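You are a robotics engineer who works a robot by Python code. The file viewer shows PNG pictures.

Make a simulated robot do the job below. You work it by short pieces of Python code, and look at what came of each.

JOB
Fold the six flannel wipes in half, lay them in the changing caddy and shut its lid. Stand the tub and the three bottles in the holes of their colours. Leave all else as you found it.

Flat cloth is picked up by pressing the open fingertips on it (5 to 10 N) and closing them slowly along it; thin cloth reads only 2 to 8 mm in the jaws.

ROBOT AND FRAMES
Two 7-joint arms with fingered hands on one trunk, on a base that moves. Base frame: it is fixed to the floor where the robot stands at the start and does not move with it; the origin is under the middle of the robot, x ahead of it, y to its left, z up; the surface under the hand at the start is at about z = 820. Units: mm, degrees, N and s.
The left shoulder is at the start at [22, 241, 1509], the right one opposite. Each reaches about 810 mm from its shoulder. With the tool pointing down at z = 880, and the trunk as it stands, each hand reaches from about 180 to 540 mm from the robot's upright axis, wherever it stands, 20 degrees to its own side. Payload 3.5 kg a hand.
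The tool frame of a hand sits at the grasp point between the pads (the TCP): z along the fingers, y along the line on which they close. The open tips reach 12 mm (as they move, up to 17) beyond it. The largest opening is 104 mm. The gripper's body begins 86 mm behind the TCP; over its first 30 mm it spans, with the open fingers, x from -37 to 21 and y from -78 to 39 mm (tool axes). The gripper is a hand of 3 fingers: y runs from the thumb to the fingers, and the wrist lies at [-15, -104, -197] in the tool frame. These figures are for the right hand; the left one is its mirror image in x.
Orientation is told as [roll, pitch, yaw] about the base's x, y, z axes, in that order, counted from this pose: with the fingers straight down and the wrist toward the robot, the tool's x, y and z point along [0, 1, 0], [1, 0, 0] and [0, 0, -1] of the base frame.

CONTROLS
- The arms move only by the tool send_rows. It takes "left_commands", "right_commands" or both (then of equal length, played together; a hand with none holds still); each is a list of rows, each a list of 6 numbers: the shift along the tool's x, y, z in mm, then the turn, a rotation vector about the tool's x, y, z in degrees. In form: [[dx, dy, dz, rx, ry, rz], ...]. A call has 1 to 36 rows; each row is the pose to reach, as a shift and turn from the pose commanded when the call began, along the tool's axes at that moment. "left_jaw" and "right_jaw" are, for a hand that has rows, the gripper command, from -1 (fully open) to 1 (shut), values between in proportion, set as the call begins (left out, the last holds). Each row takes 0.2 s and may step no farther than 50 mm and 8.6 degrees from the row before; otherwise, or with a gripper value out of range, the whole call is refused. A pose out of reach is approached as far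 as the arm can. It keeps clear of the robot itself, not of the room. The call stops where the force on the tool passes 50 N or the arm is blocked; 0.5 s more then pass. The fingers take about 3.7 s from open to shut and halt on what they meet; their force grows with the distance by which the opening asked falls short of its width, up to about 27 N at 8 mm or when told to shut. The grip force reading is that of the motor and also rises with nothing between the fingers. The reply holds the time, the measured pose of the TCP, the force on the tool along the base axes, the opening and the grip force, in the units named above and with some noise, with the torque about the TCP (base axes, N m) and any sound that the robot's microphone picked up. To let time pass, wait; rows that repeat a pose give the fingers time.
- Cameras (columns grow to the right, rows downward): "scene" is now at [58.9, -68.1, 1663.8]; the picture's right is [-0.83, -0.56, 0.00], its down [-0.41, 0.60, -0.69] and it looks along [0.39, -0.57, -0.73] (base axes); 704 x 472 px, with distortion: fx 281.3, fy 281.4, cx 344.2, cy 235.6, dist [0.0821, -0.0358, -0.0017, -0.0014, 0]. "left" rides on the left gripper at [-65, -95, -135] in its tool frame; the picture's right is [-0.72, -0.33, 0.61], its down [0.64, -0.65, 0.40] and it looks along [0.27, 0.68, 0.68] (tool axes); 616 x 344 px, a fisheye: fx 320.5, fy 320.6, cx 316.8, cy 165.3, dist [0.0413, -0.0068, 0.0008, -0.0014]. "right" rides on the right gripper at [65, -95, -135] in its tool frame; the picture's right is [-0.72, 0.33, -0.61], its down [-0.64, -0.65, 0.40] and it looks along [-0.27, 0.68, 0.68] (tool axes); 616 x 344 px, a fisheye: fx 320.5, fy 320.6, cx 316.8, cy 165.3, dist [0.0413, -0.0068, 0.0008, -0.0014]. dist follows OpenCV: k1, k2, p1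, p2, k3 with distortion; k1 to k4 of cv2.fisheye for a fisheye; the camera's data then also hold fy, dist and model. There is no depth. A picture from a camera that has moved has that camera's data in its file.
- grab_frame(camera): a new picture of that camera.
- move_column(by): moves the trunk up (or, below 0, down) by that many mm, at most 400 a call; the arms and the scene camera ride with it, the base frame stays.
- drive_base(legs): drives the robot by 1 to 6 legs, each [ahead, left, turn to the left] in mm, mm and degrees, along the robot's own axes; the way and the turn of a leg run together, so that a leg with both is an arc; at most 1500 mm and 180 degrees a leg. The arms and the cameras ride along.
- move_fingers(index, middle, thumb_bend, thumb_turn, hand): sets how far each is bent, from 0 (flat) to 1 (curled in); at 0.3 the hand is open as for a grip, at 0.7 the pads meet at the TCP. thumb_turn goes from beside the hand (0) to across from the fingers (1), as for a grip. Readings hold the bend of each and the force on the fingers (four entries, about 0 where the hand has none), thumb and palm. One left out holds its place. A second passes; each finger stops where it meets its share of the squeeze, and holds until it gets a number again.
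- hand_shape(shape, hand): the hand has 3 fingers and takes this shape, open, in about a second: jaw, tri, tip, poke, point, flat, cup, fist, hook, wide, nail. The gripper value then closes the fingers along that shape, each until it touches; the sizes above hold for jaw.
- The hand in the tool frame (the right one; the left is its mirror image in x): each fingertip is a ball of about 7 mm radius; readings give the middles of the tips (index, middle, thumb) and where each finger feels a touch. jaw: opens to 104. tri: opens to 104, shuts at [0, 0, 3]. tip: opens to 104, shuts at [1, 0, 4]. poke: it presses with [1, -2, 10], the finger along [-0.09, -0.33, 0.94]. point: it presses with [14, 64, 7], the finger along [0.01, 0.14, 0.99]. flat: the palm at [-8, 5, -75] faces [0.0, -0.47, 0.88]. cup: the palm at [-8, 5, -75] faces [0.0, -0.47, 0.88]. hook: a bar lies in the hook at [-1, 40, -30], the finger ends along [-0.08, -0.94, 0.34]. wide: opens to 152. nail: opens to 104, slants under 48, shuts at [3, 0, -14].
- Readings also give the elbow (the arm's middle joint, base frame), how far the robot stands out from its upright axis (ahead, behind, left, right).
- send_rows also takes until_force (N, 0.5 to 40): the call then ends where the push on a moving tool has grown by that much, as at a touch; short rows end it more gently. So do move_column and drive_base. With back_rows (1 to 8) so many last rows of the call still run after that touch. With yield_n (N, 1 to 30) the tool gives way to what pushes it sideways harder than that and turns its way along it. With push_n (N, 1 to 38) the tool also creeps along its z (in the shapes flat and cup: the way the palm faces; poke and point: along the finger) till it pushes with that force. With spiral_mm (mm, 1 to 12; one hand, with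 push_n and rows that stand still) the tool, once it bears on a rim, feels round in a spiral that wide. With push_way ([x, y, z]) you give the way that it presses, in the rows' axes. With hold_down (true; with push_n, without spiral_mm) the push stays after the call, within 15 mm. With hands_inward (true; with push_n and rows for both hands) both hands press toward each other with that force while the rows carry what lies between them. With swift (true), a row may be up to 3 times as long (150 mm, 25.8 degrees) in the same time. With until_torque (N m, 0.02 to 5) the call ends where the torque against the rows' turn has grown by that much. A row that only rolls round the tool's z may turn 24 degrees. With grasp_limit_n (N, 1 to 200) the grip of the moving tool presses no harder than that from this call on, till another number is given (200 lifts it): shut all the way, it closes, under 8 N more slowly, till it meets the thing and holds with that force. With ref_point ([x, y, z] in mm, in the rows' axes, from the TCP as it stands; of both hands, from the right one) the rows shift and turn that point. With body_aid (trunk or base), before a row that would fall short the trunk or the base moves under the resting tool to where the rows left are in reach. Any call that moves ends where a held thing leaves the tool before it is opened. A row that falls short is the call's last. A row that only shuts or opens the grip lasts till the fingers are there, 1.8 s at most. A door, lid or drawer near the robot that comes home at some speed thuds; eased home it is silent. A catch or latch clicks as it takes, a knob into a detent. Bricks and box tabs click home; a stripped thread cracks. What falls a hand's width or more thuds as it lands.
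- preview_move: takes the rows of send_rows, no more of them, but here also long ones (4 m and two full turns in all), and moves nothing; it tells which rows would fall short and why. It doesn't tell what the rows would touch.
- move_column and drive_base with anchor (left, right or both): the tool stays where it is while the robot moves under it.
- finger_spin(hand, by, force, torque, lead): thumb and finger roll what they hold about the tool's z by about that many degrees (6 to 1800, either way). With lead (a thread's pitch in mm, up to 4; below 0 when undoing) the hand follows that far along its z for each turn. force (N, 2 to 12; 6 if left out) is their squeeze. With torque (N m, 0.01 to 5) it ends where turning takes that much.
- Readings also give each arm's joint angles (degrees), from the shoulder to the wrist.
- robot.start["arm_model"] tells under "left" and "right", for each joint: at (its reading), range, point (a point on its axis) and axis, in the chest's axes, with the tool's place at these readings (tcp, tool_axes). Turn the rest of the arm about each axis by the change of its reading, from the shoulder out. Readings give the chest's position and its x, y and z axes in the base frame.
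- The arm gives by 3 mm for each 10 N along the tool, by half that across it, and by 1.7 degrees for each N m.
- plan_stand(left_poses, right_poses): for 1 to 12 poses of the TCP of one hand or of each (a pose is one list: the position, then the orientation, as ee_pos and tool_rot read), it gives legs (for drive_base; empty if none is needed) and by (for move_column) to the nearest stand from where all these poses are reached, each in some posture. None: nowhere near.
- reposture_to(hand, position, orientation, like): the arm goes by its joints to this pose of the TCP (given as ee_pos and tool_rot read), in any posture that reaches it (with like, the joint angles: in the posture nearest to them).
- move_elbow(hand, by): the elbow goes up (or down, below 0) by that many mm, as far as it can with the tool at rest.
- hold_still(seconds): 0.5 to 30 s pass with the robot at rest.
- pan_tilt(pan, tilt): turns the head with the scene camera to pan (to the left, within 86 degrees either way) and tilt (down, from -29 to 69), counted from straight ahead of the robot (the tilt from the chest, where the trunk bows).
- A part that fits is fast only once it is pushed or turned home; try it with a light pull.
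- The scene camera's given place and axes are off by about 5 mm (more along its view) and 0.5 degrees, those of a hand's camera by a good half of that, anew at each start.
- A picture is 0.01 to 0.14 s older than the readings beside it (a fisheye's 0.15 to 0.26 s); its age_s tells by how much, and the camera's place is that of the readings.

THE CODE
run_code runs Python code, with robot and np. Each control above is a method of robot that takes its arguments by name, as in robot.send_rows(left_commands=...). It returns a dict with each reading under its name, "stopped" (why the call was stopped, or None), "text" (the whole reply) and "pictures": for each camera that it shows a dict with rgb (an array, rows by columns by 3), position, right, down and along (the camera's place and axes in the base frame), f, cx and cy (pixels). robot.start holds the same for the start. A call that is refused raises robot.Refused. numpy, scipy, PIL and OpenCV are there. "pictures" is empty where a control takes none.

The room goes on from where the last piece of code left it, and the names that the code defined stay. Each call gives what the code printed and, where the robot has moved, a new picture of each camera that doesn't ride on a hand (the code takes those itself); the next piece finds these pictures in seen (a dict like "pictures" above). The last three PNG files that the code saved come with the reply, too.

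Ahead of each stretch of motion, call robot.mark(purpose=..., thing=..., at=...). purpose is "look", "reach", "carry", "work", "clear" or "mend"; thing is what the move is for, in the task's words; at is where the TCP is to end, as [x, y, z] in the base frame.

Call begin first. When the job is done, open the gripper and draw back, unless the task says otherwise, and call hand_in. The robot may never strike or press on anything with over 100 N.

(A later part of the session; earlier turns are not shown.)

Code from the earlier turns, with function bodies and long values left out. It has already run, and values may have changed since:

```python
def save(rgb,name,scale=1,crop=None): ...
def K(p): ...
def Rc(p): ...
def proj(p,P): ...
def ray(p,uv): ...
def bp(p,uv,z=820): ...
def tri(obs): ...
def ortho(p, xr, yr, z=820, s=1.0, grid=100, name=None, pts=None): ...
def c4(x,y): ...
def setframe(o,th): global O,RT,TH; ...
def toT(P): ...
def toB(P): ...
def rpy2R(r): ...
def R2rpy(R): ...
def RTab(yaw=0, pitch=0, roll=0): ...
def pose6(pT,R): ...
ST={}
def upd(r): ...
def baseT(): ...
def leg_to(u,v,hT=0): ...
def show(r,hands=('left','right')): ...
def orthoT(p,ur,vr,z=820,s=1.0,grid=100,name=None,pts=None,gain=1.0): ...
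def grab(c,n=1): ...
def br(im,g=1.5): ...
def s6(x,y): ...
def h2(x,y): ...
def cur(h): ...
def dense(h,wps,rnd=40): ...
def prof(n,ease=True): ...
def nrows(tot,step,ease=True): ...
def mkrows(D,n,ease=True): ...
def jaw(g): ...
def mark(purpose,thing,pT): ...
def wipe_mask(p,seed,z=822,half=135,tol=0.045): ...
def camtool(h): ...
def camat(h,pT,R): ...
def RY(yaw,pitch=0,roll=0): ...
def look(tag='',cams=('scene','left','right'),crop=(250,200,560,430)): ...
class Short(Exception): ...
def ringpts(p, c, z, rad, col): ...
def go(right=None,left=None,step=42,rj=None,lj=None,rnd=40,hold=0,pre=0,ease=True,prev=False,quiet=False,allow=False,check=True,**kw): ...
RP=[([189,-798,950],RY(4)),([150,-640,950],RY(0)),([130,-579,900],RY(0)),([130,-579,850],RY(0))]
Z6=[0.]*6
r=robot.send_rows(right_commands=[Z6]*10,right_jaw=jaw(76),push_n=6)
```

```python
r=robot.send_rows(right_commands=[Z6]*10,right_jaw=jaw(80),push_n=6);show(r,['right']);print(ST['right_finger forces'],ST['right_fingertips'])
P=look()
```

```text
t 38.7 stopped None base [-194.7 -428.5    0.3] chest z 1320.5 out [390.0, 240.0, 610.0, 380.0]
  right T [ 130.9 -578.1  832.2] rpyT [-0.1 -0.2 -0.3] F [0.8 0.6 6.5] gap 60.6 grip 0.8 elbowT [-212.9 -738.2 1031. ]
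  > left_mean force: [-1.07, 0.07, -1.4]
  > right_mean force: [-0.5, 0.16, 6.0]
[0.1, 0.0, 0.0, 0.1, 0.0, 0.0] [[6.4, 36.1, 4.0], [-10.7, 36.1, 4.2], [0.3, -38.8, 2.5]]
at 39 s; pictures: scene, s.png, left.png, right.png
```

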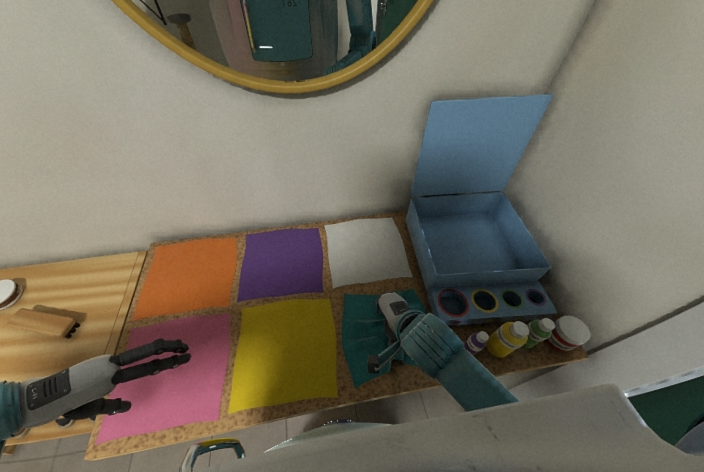

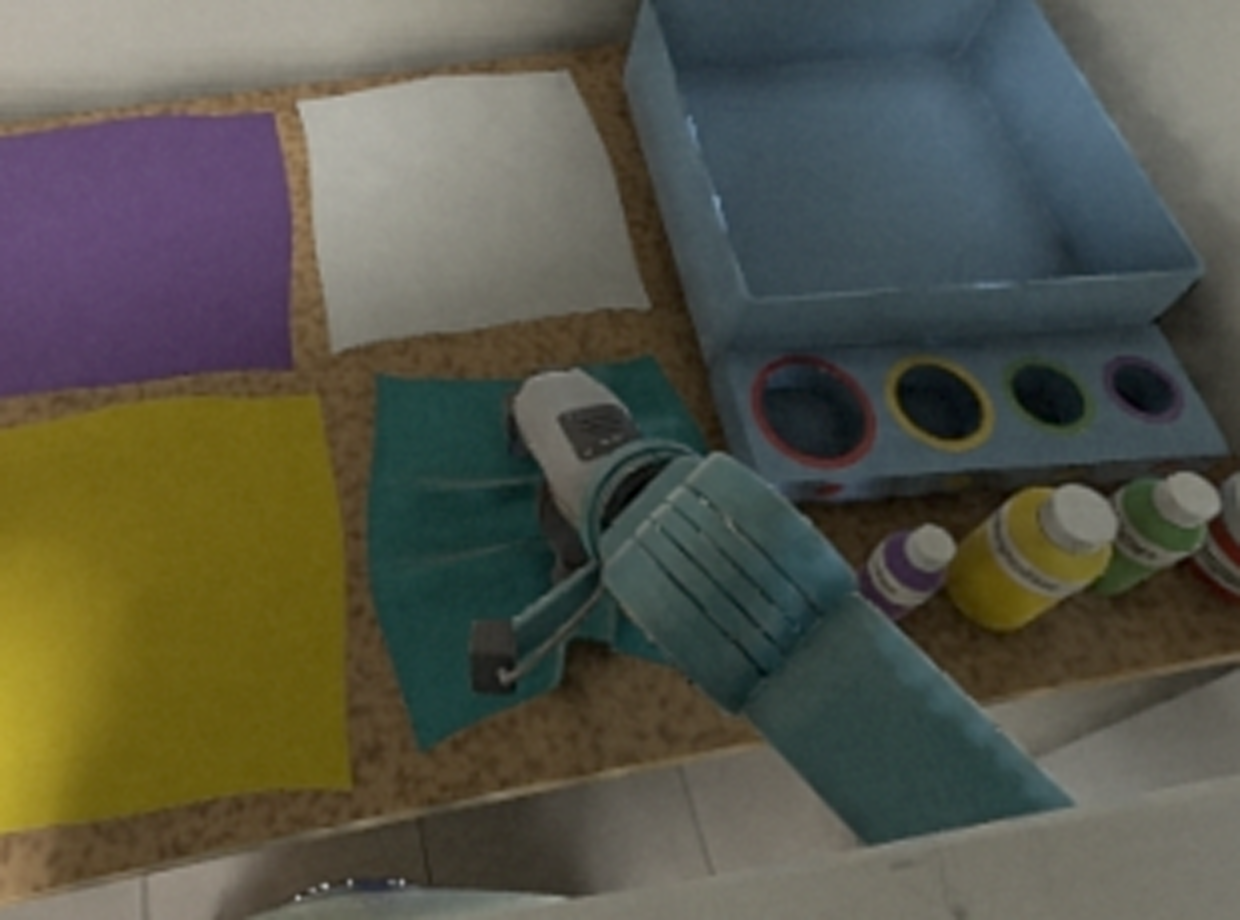

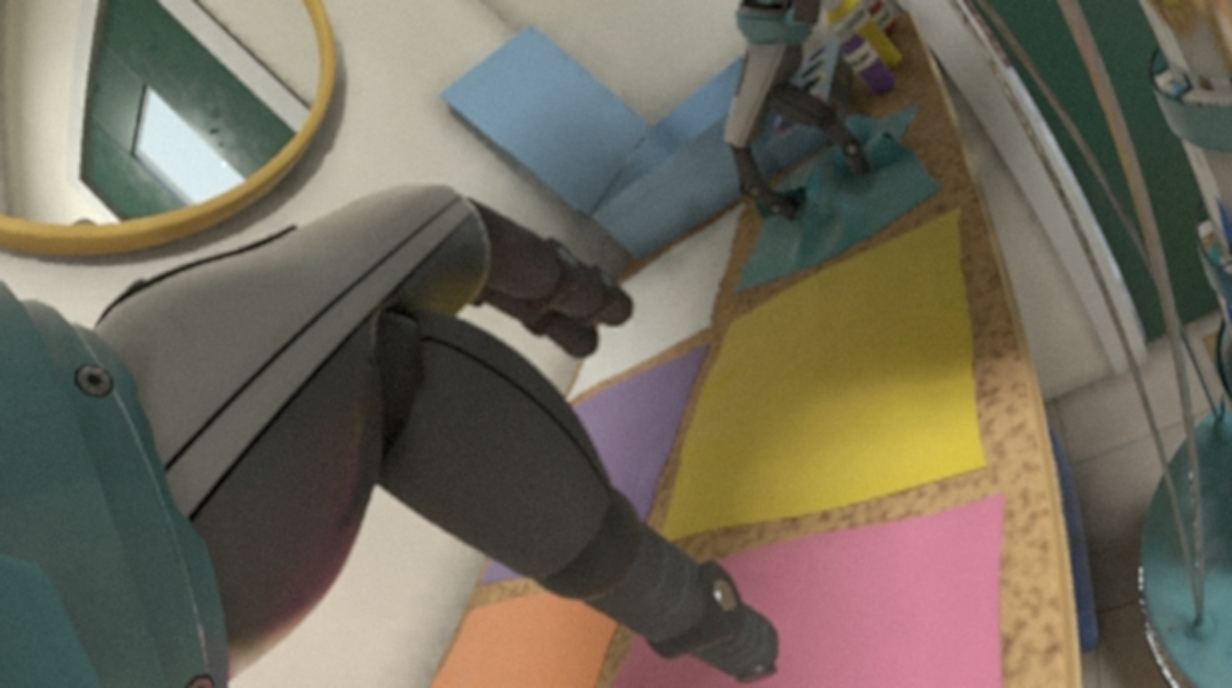

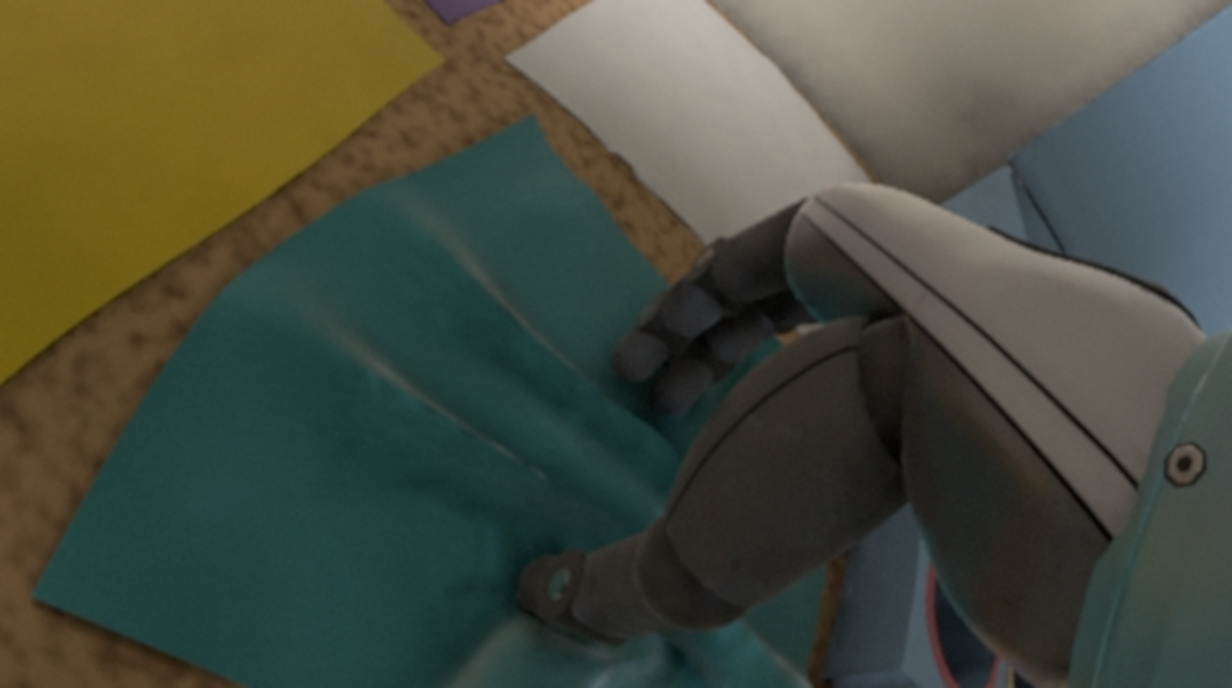

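```python
r=robot.send_rows(right_commands=[Z6]*10,right_jaw=-1,push_n=4);show(r,['right']);print(ST['right_finger forces'],ST['right_fingertips'])
P=look()
```

```text
t 41.8 stopped None base [-194.7 -428.5    0.3] chest z 1320.4 out [400.0, 240.0, 610.0, 380.0]
  right T [ 131.6 -578.6  831.2] rpyT [-0.3 -0.8 -0.3] F [ 2.  -0.1  3.6] gap 95.3 grip 0.0 elbowT [-213.8 -738.5 1031. ]
  > left_mean force: [-1.13, -0.2, -1.72]
  > right_mean force: [0.84, -0.3, 3.68]
[0.0, 0.0, 0.0, 0.0, 0.1, 0.0] [[6.5, 57.3, 2.6], [-10.3, 58.9, 3.8], [-1.1, -58.7, 1.8]]
at 42 s; pictures: scene, s.png, left.png, right.png
```

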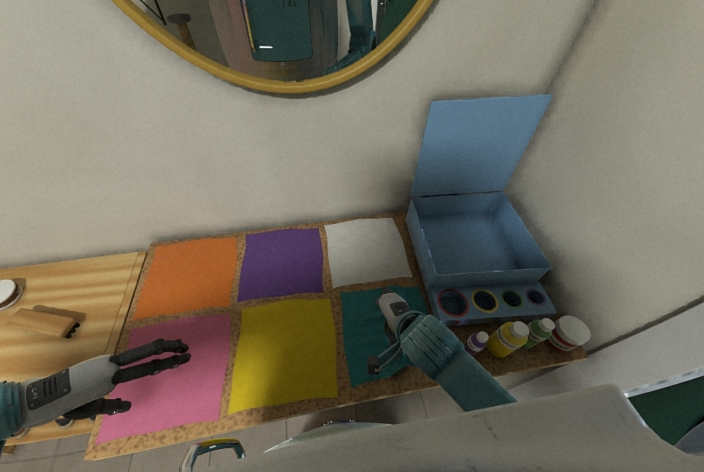

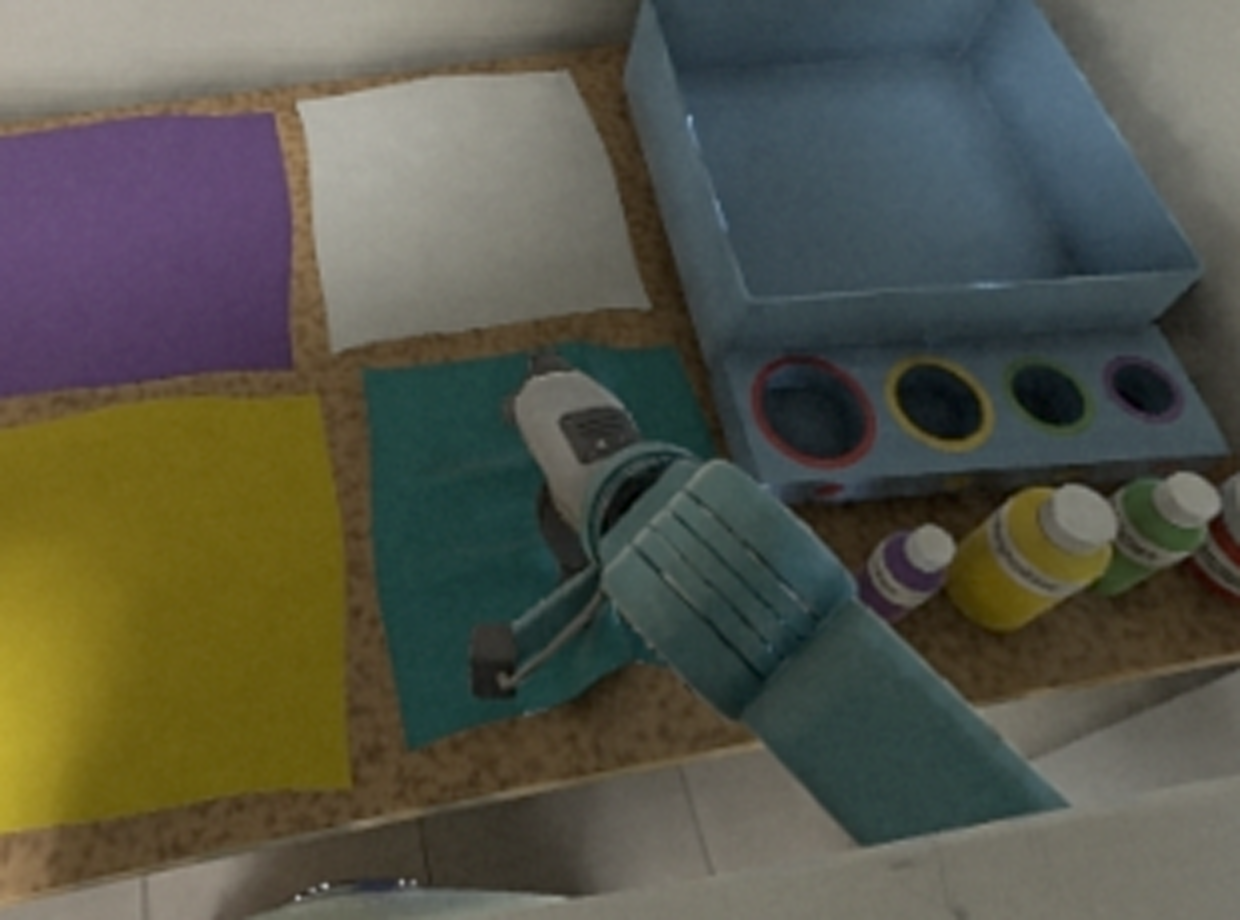

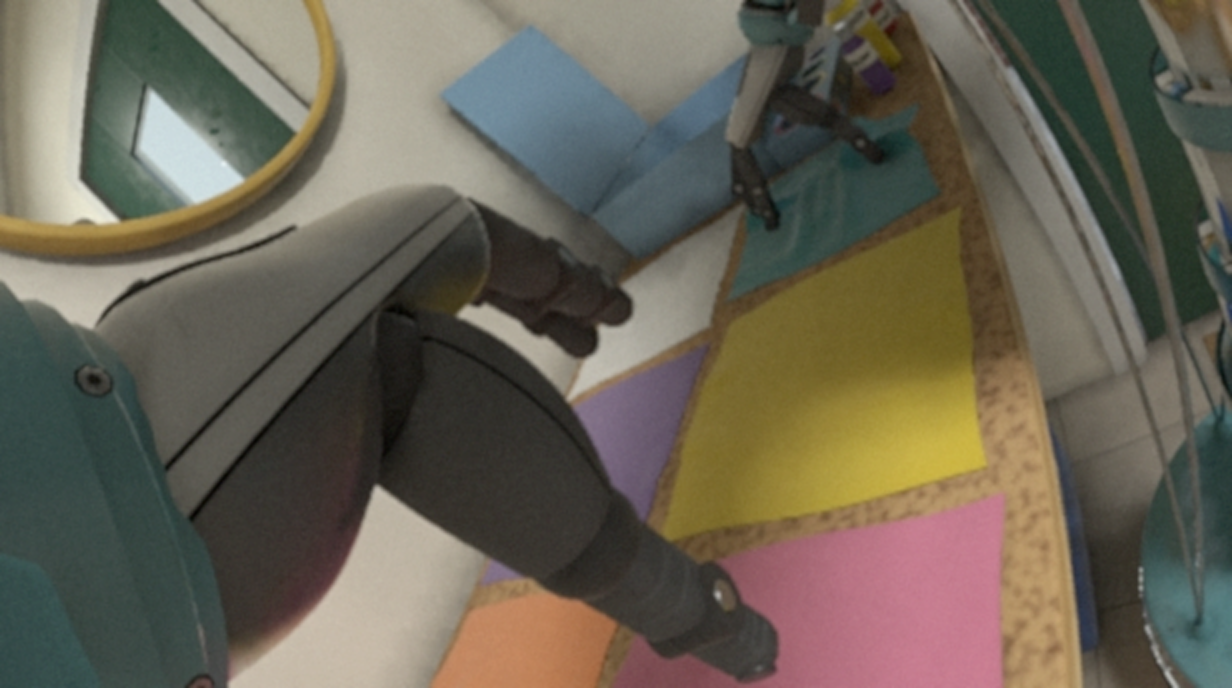

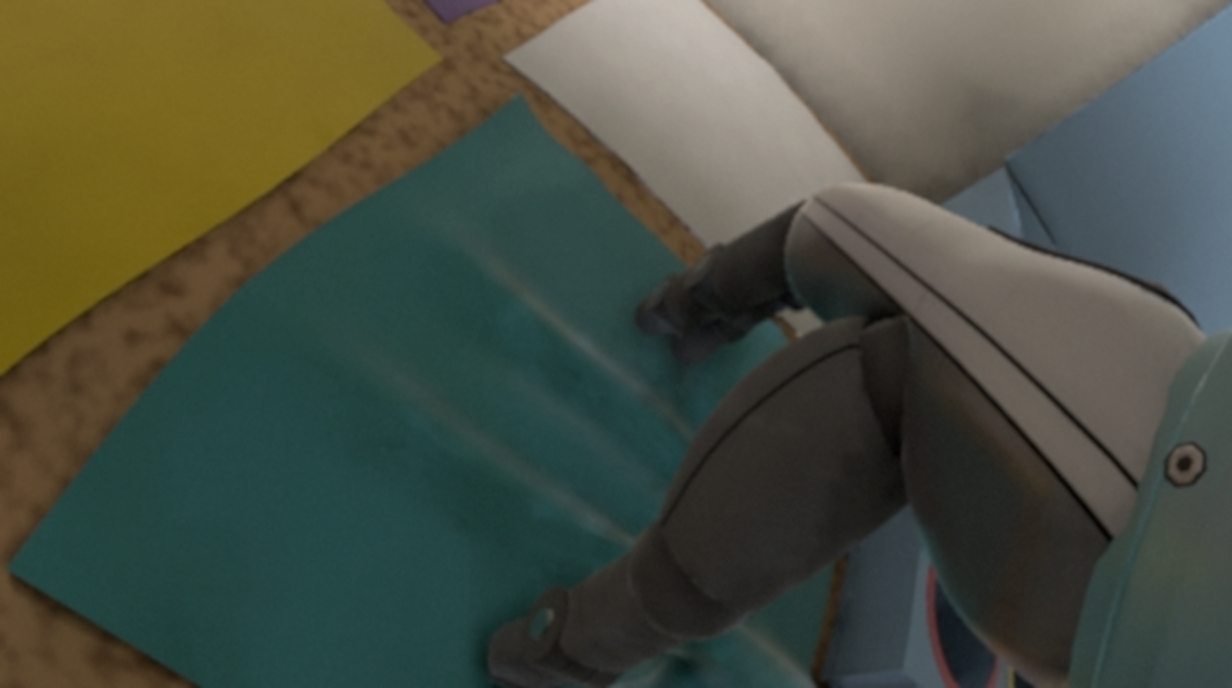

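```python
mark('reach','teal flannel wipe',[205,-580,850])
r=go(right=[([132,-579,862],RY(0)),([205,-580,860],RY(0))],rj=jaw(24),step=14,rnd=20,pre=0)
print(ST['right_fingertips'])
P=look()
orthoT(P['scene'],(-20,300),(-740,-420),821,3,grid=50,gain=1.4,name='s.png')
```

```text
t 44.7 stopped None base [-194.7 -428.5    0.3] chest z 1320.4 out [460.0, 240.0, 610.0, 360.0]
  right T [ 203.9 -579.3  857.5] rpyT [0.5 0.8 0.2] F [ 0.2 -0.2  0.2] gap 21.8 grip 0.1 elbowT [-143.1 -726.7 1022. ]
[[5.8, 19.8, 3.5], [-11.4, 19.4, 3.9], [0.1, -20.2, 3.5]]
at 45 s; pictures: scene, left.png, right.png, s.png
```

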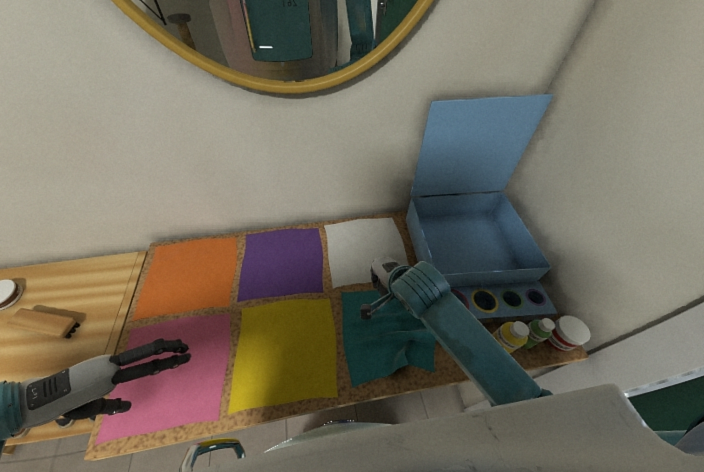

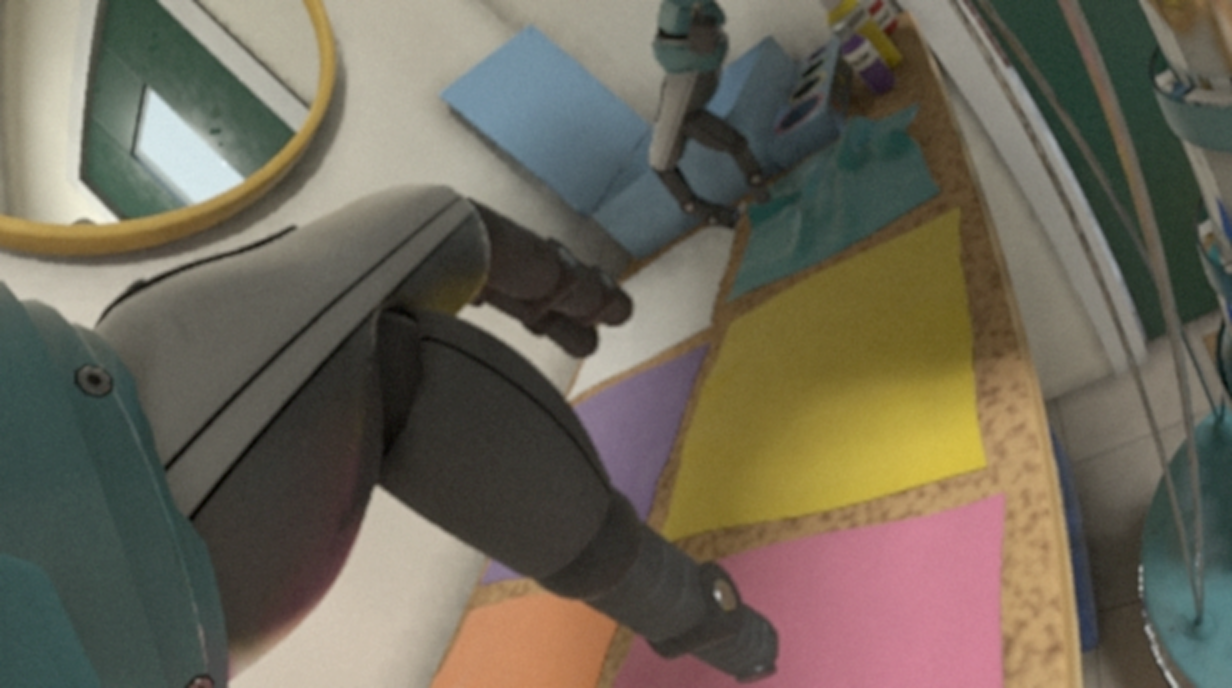

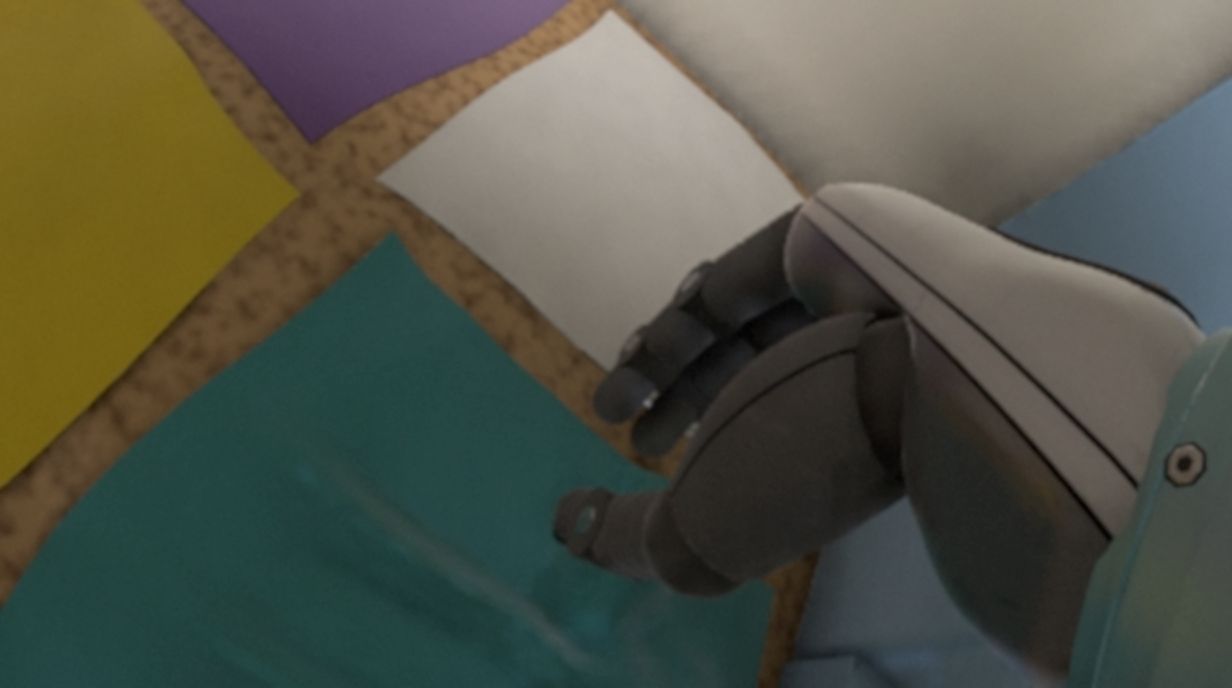

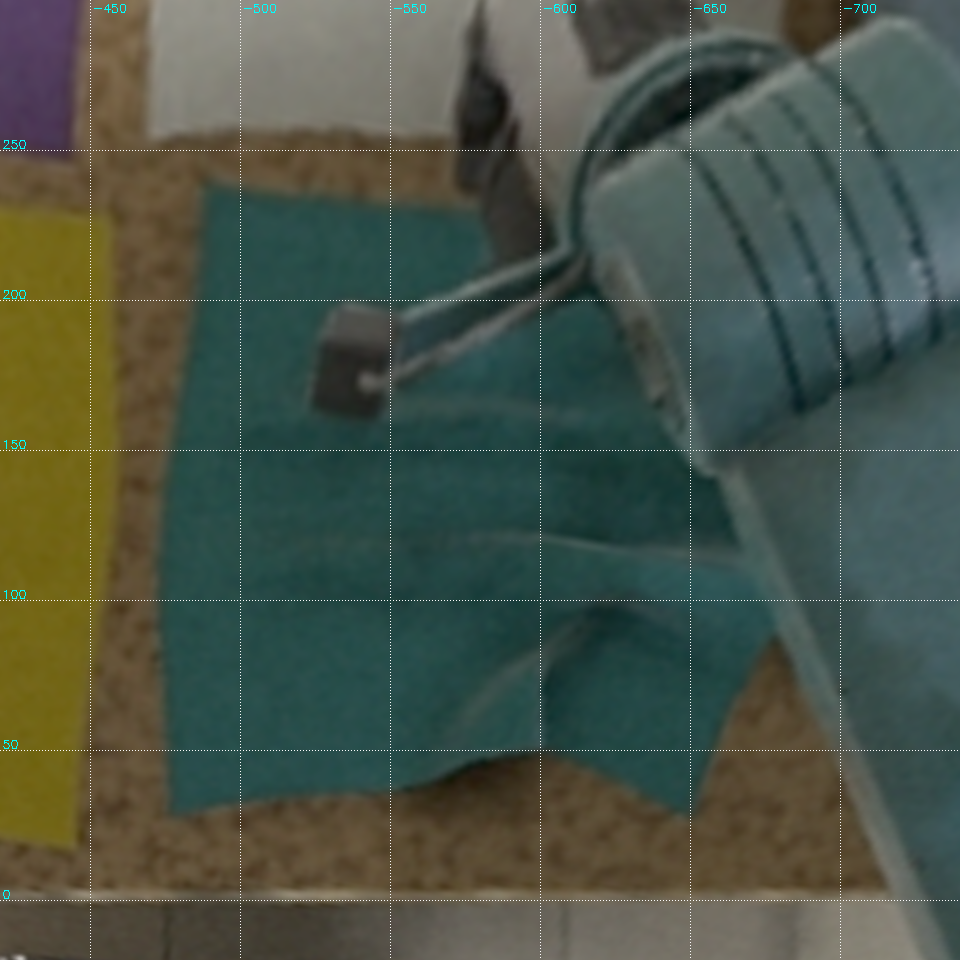

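```python
def pinch(h,n=6,rows=7):
    r=robot.send_rows(**{h+'_commands':[Z6]*3},push_n=n);upd(r);z0=cur(h)[0][2];f0=ST[h+'_wrist_force'][2]
    r=robot.send_rows(**{h+'_commands':[Z6]*rows,h+'_jaw':1},push_n=n);print('pressed at',round(z0,1),f0);show(r,[h]);print('  tips',ST[h+'_fingertips'])
    return r
mark('reach','teal flannel wipe',[204,-582,832])
r=go(right=[([204,-582,835],RY(0))],step=14)
mark('work','teal flannel wipe',[150,-582,905])
pinch('right')
Pa=look()
r=go(right=[([195,-580,865],RY(0)),([150,-575,910],RY(0,-8))],step=20,rnd=20)
P=look()
```

```text
t 45.5 stopped None base [-194.6 -428.6    0.3] chest z 1320.4 out [450.0, 240.0, 610.0, 360.0]
  right T [ 203.8 -581.9  834.8] rpyT [0.  0.1 0.2] F [0.  0.2 0.1] gap 21.7 grip 0.0 elbowT [-148.5 -726.3 1022. ]
pressed at 832.8 6.1
t 49.6 stopped None base [-194.7 -428.5    0.3] chest z 1320.5 out [440.0, 240.0, 610.0, 360.0]
  right T [ 205.  -581.5  832.3] rpyT [ 0.2 -0.2  0.2] F [1.7 0.5 5.6] gap 0.0 grip 27.5 elbowT [-148.5 -726.3 1022. ]
  > left_mean force: [-1.44, -0.49, -1.64]
  > right_mean force: [1.86, 0.34, 5.83]
  tips [[5.4, 3.0, 4.2], [-11.3, -4.4, 2.2], [1.4, -9.8, 2.4]]
t 51.3 stopped None base [-194.7 -428.5    0.3] chest z 1320.4 out [380.0, 240.0, 610.0, 370.0]
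  right T [ 148.5 -574.5  906.8] rpyT [-0.3 -7.8 -0.2] F [ 0.2 -0.3 -0.6] gap 0.0 grip 26.6 elbowT [-213.1 -734.1 1030. ]
at 52 s; pictures: scene, s.png, left.png, right.png
```

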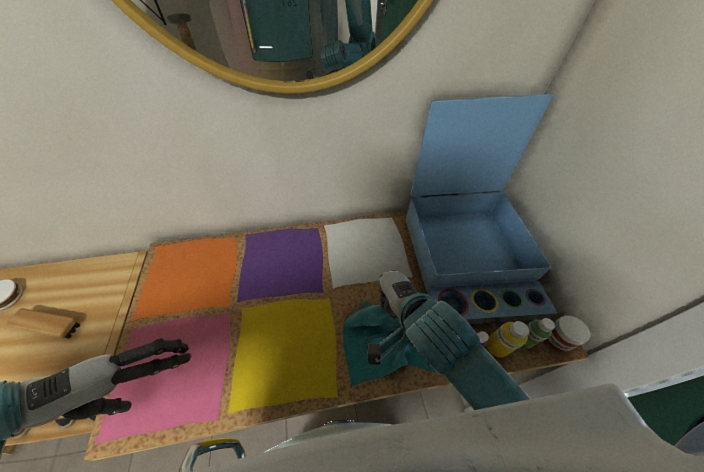

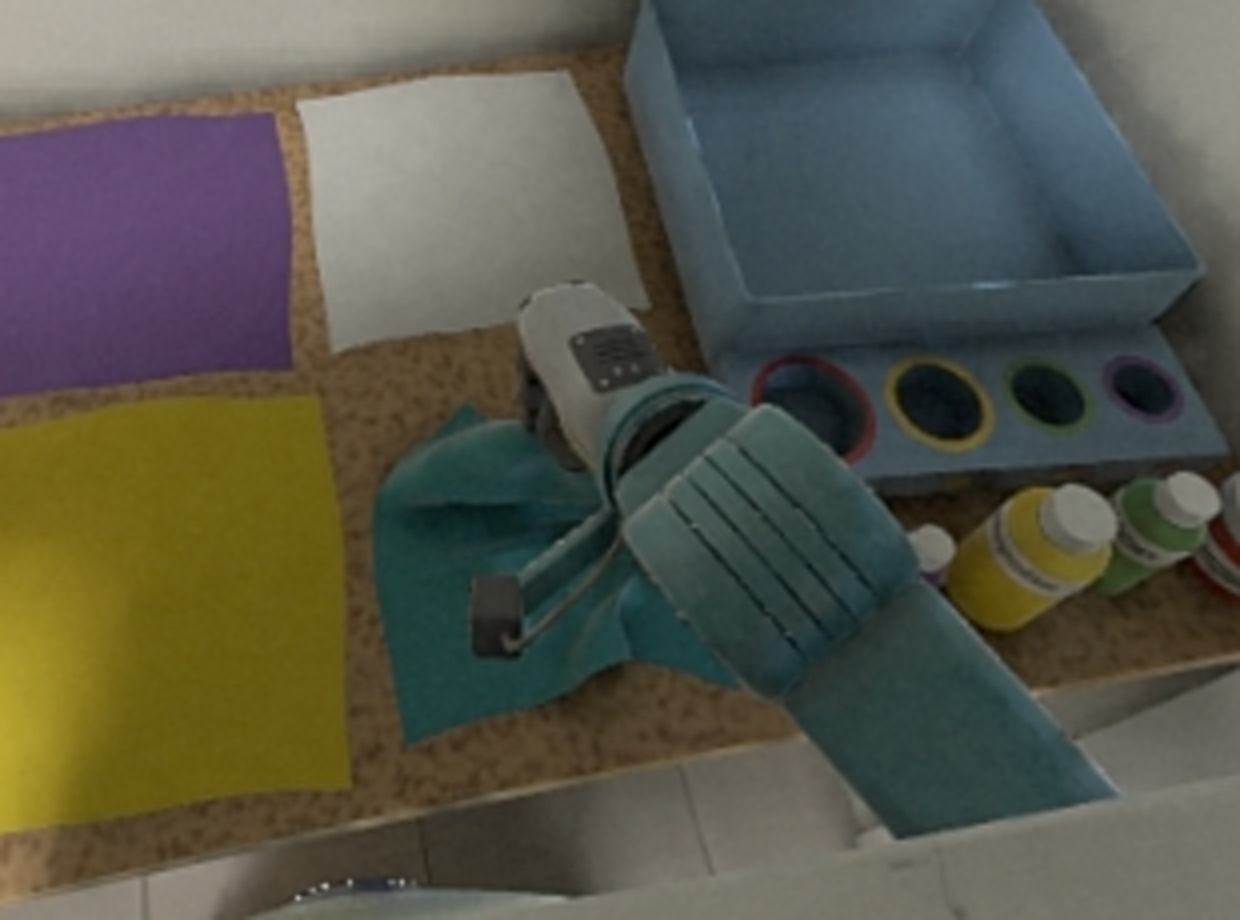

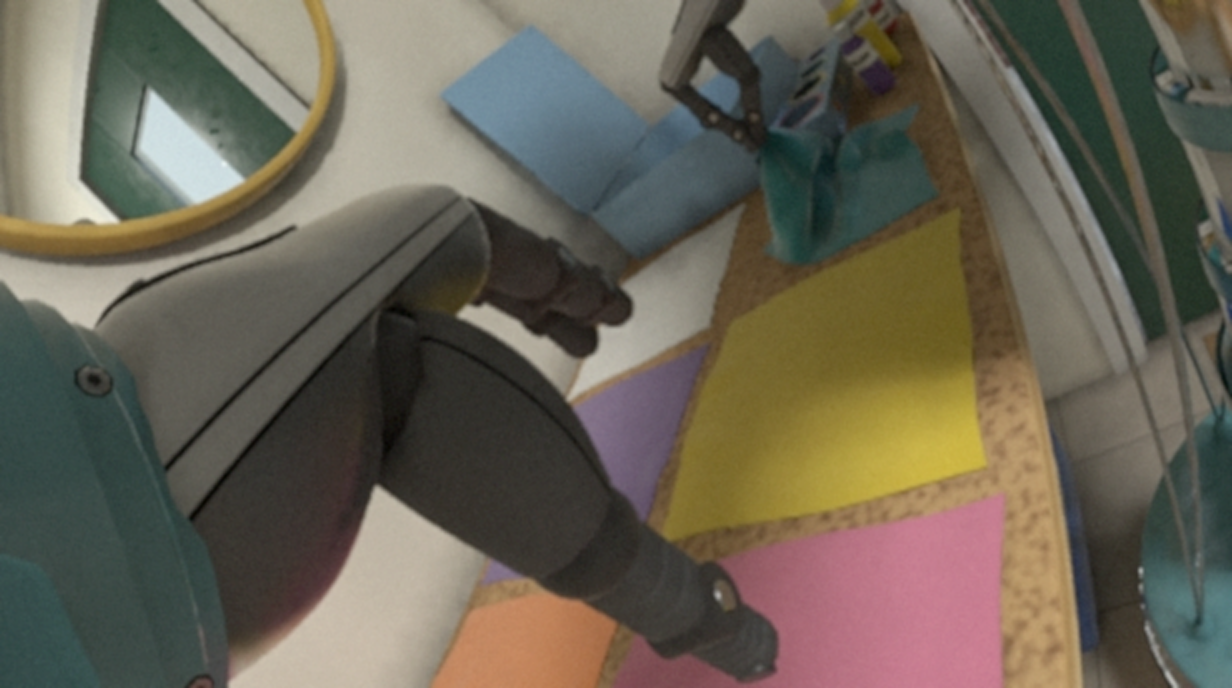

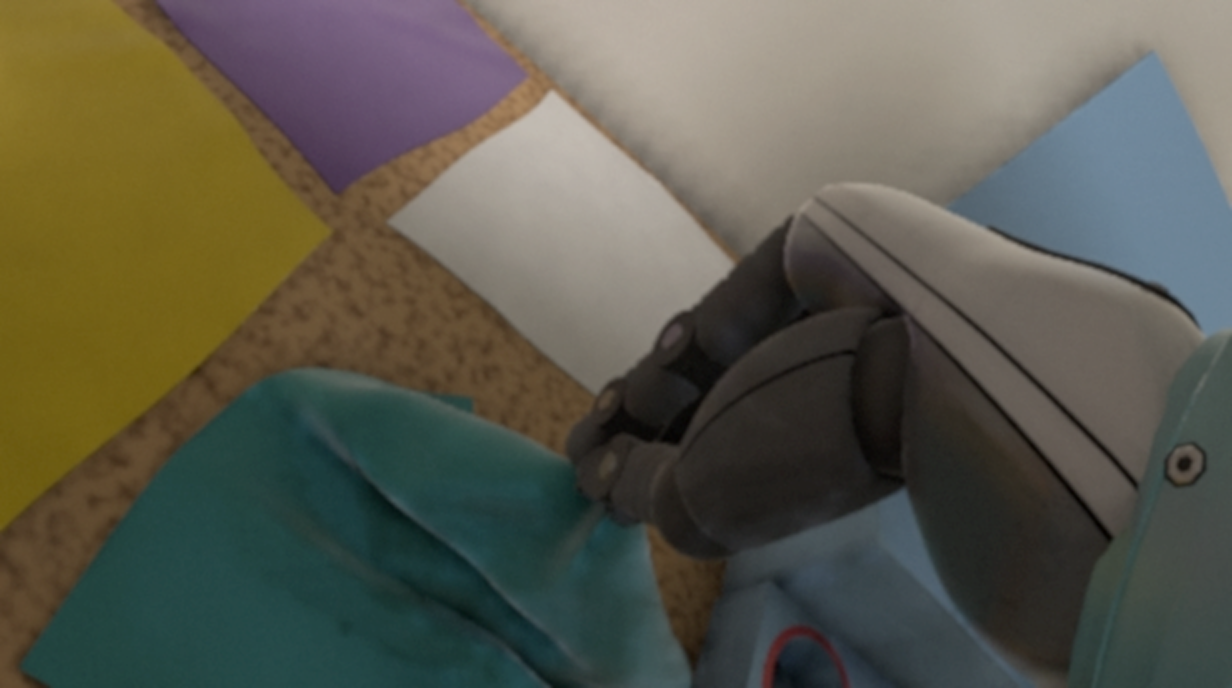

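```python
mark('work','teal flannel wipe',[42,-572,842])
r=go(right=[([115,-574,918],RY(0,-12)),([60,-572,885],RY(0,-18)),([42,-572,842],RY(0,-20))],step=24,rnd=25)
P=look()
```

```text
t 53.8 stopped None base [-194.6 -428.6    0.3] chest z 1320.0 out [310.0, 240.0, 610.0, 360.0]
  right T [  42.4 -573.1  842.3] rpyT [ -0.2 -20.1   0.3] F [ 0.  -0.4 -0.7] gap 0.0 grip 27.3 elbowT [-344.  -728.1 1091. ]
at 54 s; pictures: scene, s.png, left.png, right.png
```

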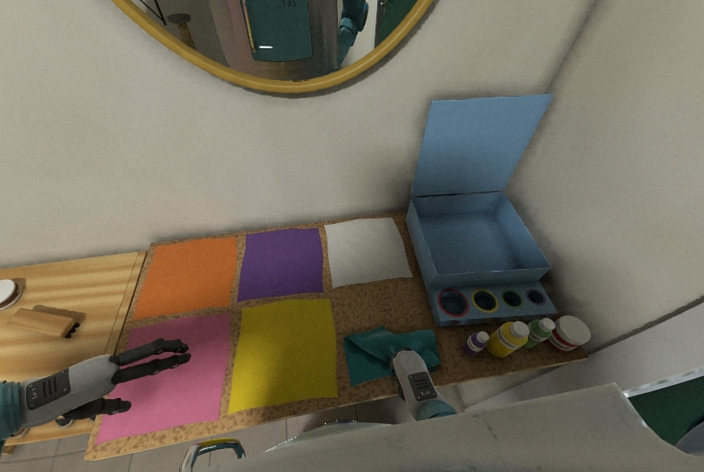

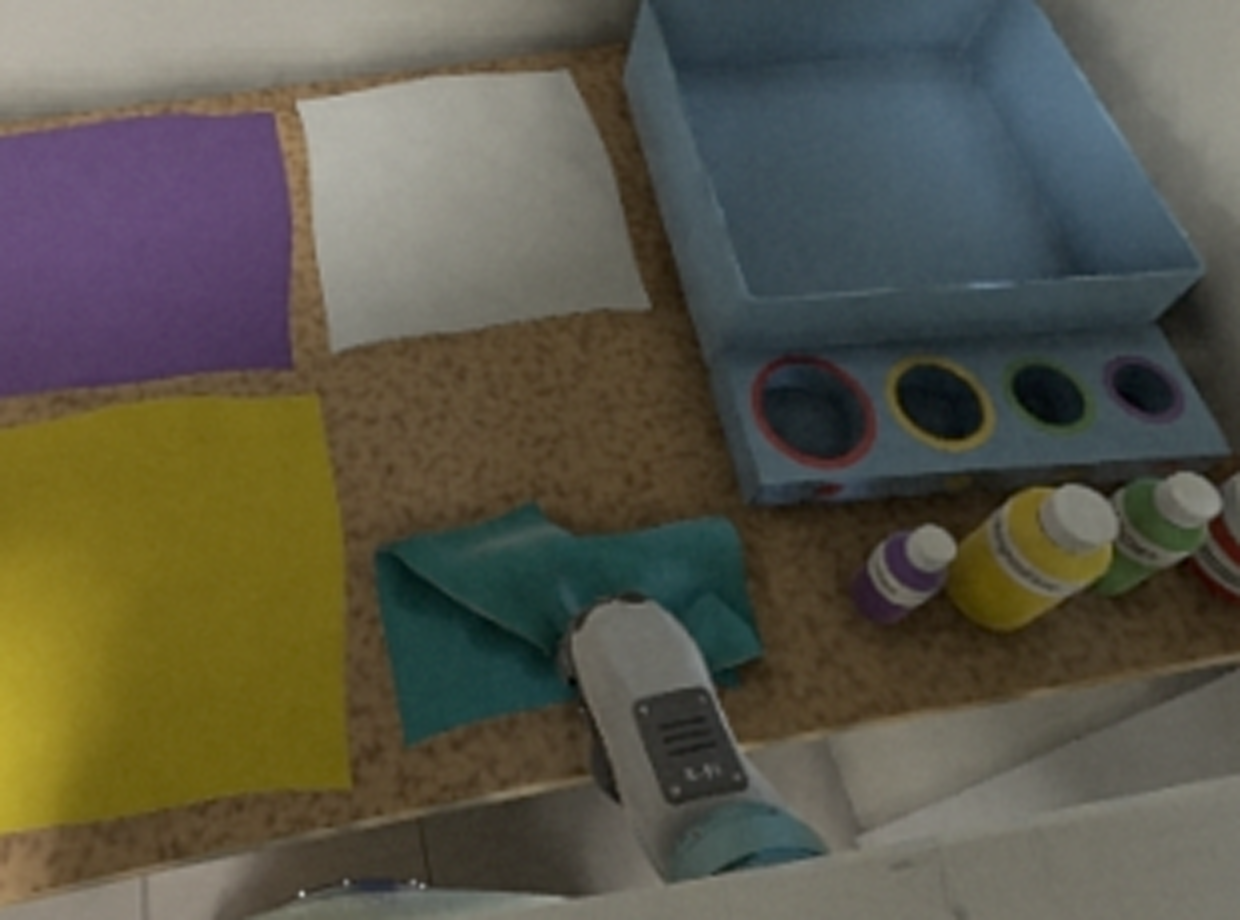

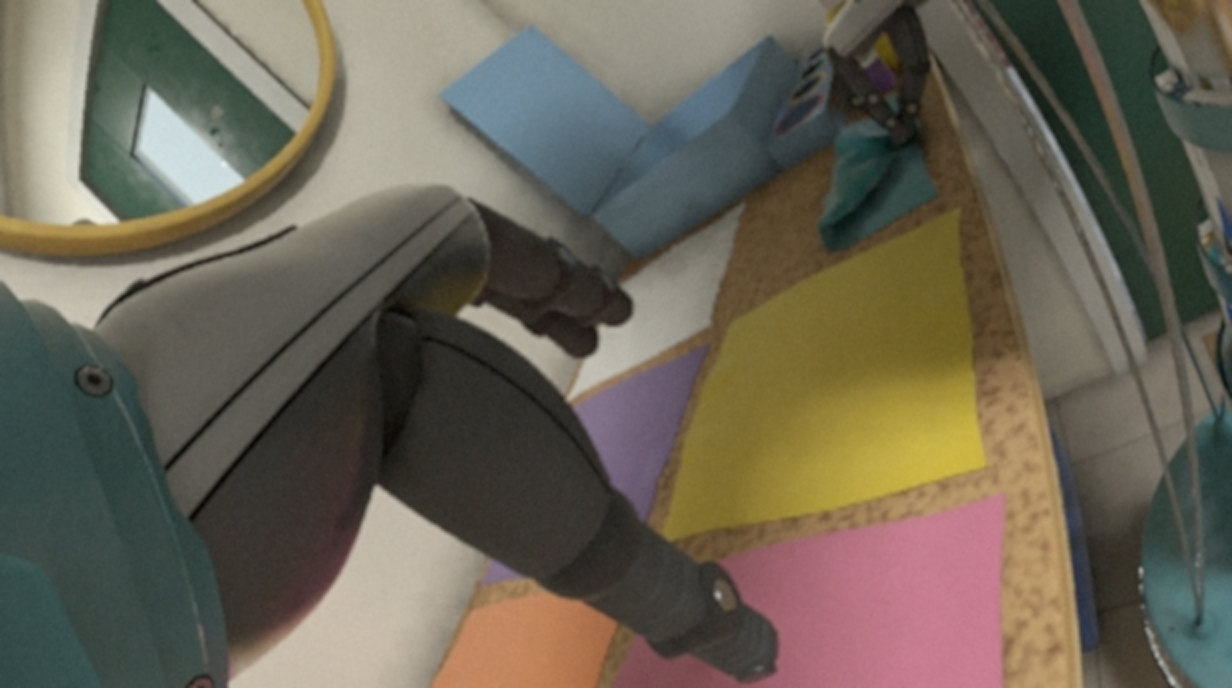

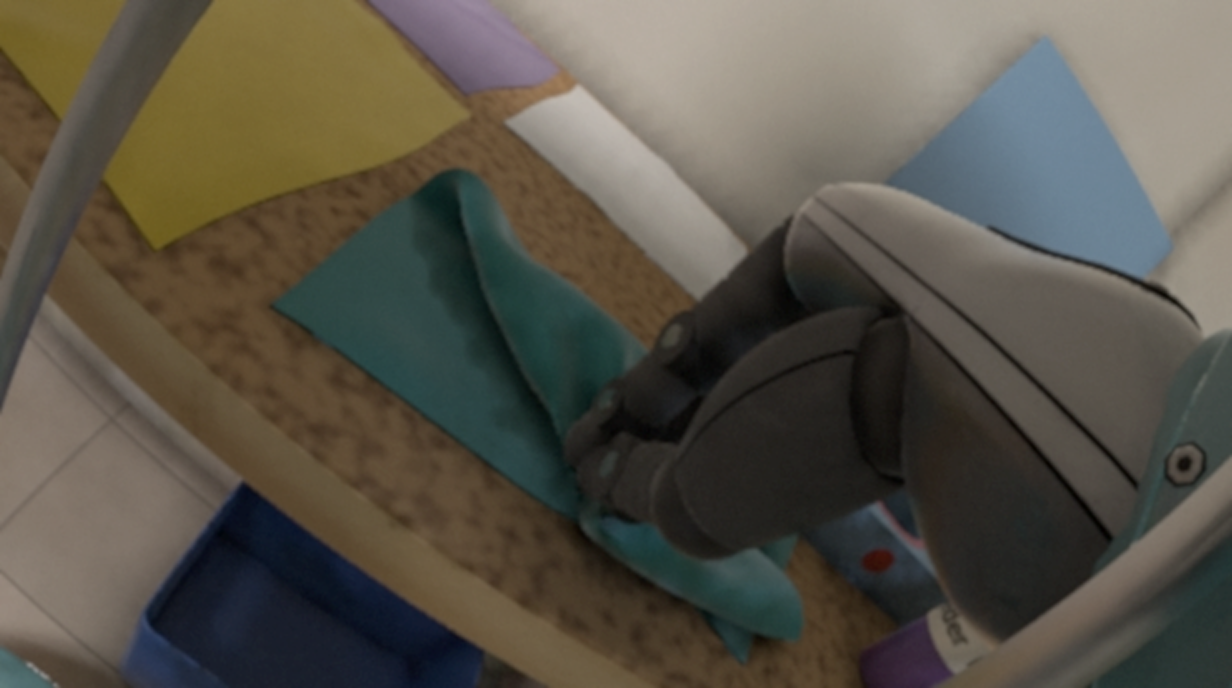

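```python
mark('clear','teal flannel wipe',[75,-660,900])
r=go(right=[([40,-573,875],RY(0,-15)),([70,-670,905],RY(20,-5))],rj=jaw(24),pre=4,step=26,rnd=20)
P=look()
orthoT(P['scene'],(-20,260),(-740,-420),826,3,grid=50,gain=1.5,name='s.png')
```

```text
t 57.6 stopped None base [-194.7 -428.5    0.3] chest z 1320.0 out [320.0, 240.0, 610.0, 570.0]
  right T [  69.8 -669.9  905.4] rpyT [ 0.2 -5.1 19.9] F [ 0.2 -0.3 -0.2] gap 21.0 grip 0.0 elbowT [-226.9 -919.8 1167. ]
at 58 s; pictures: scene, left.png, right.png, s.png
```

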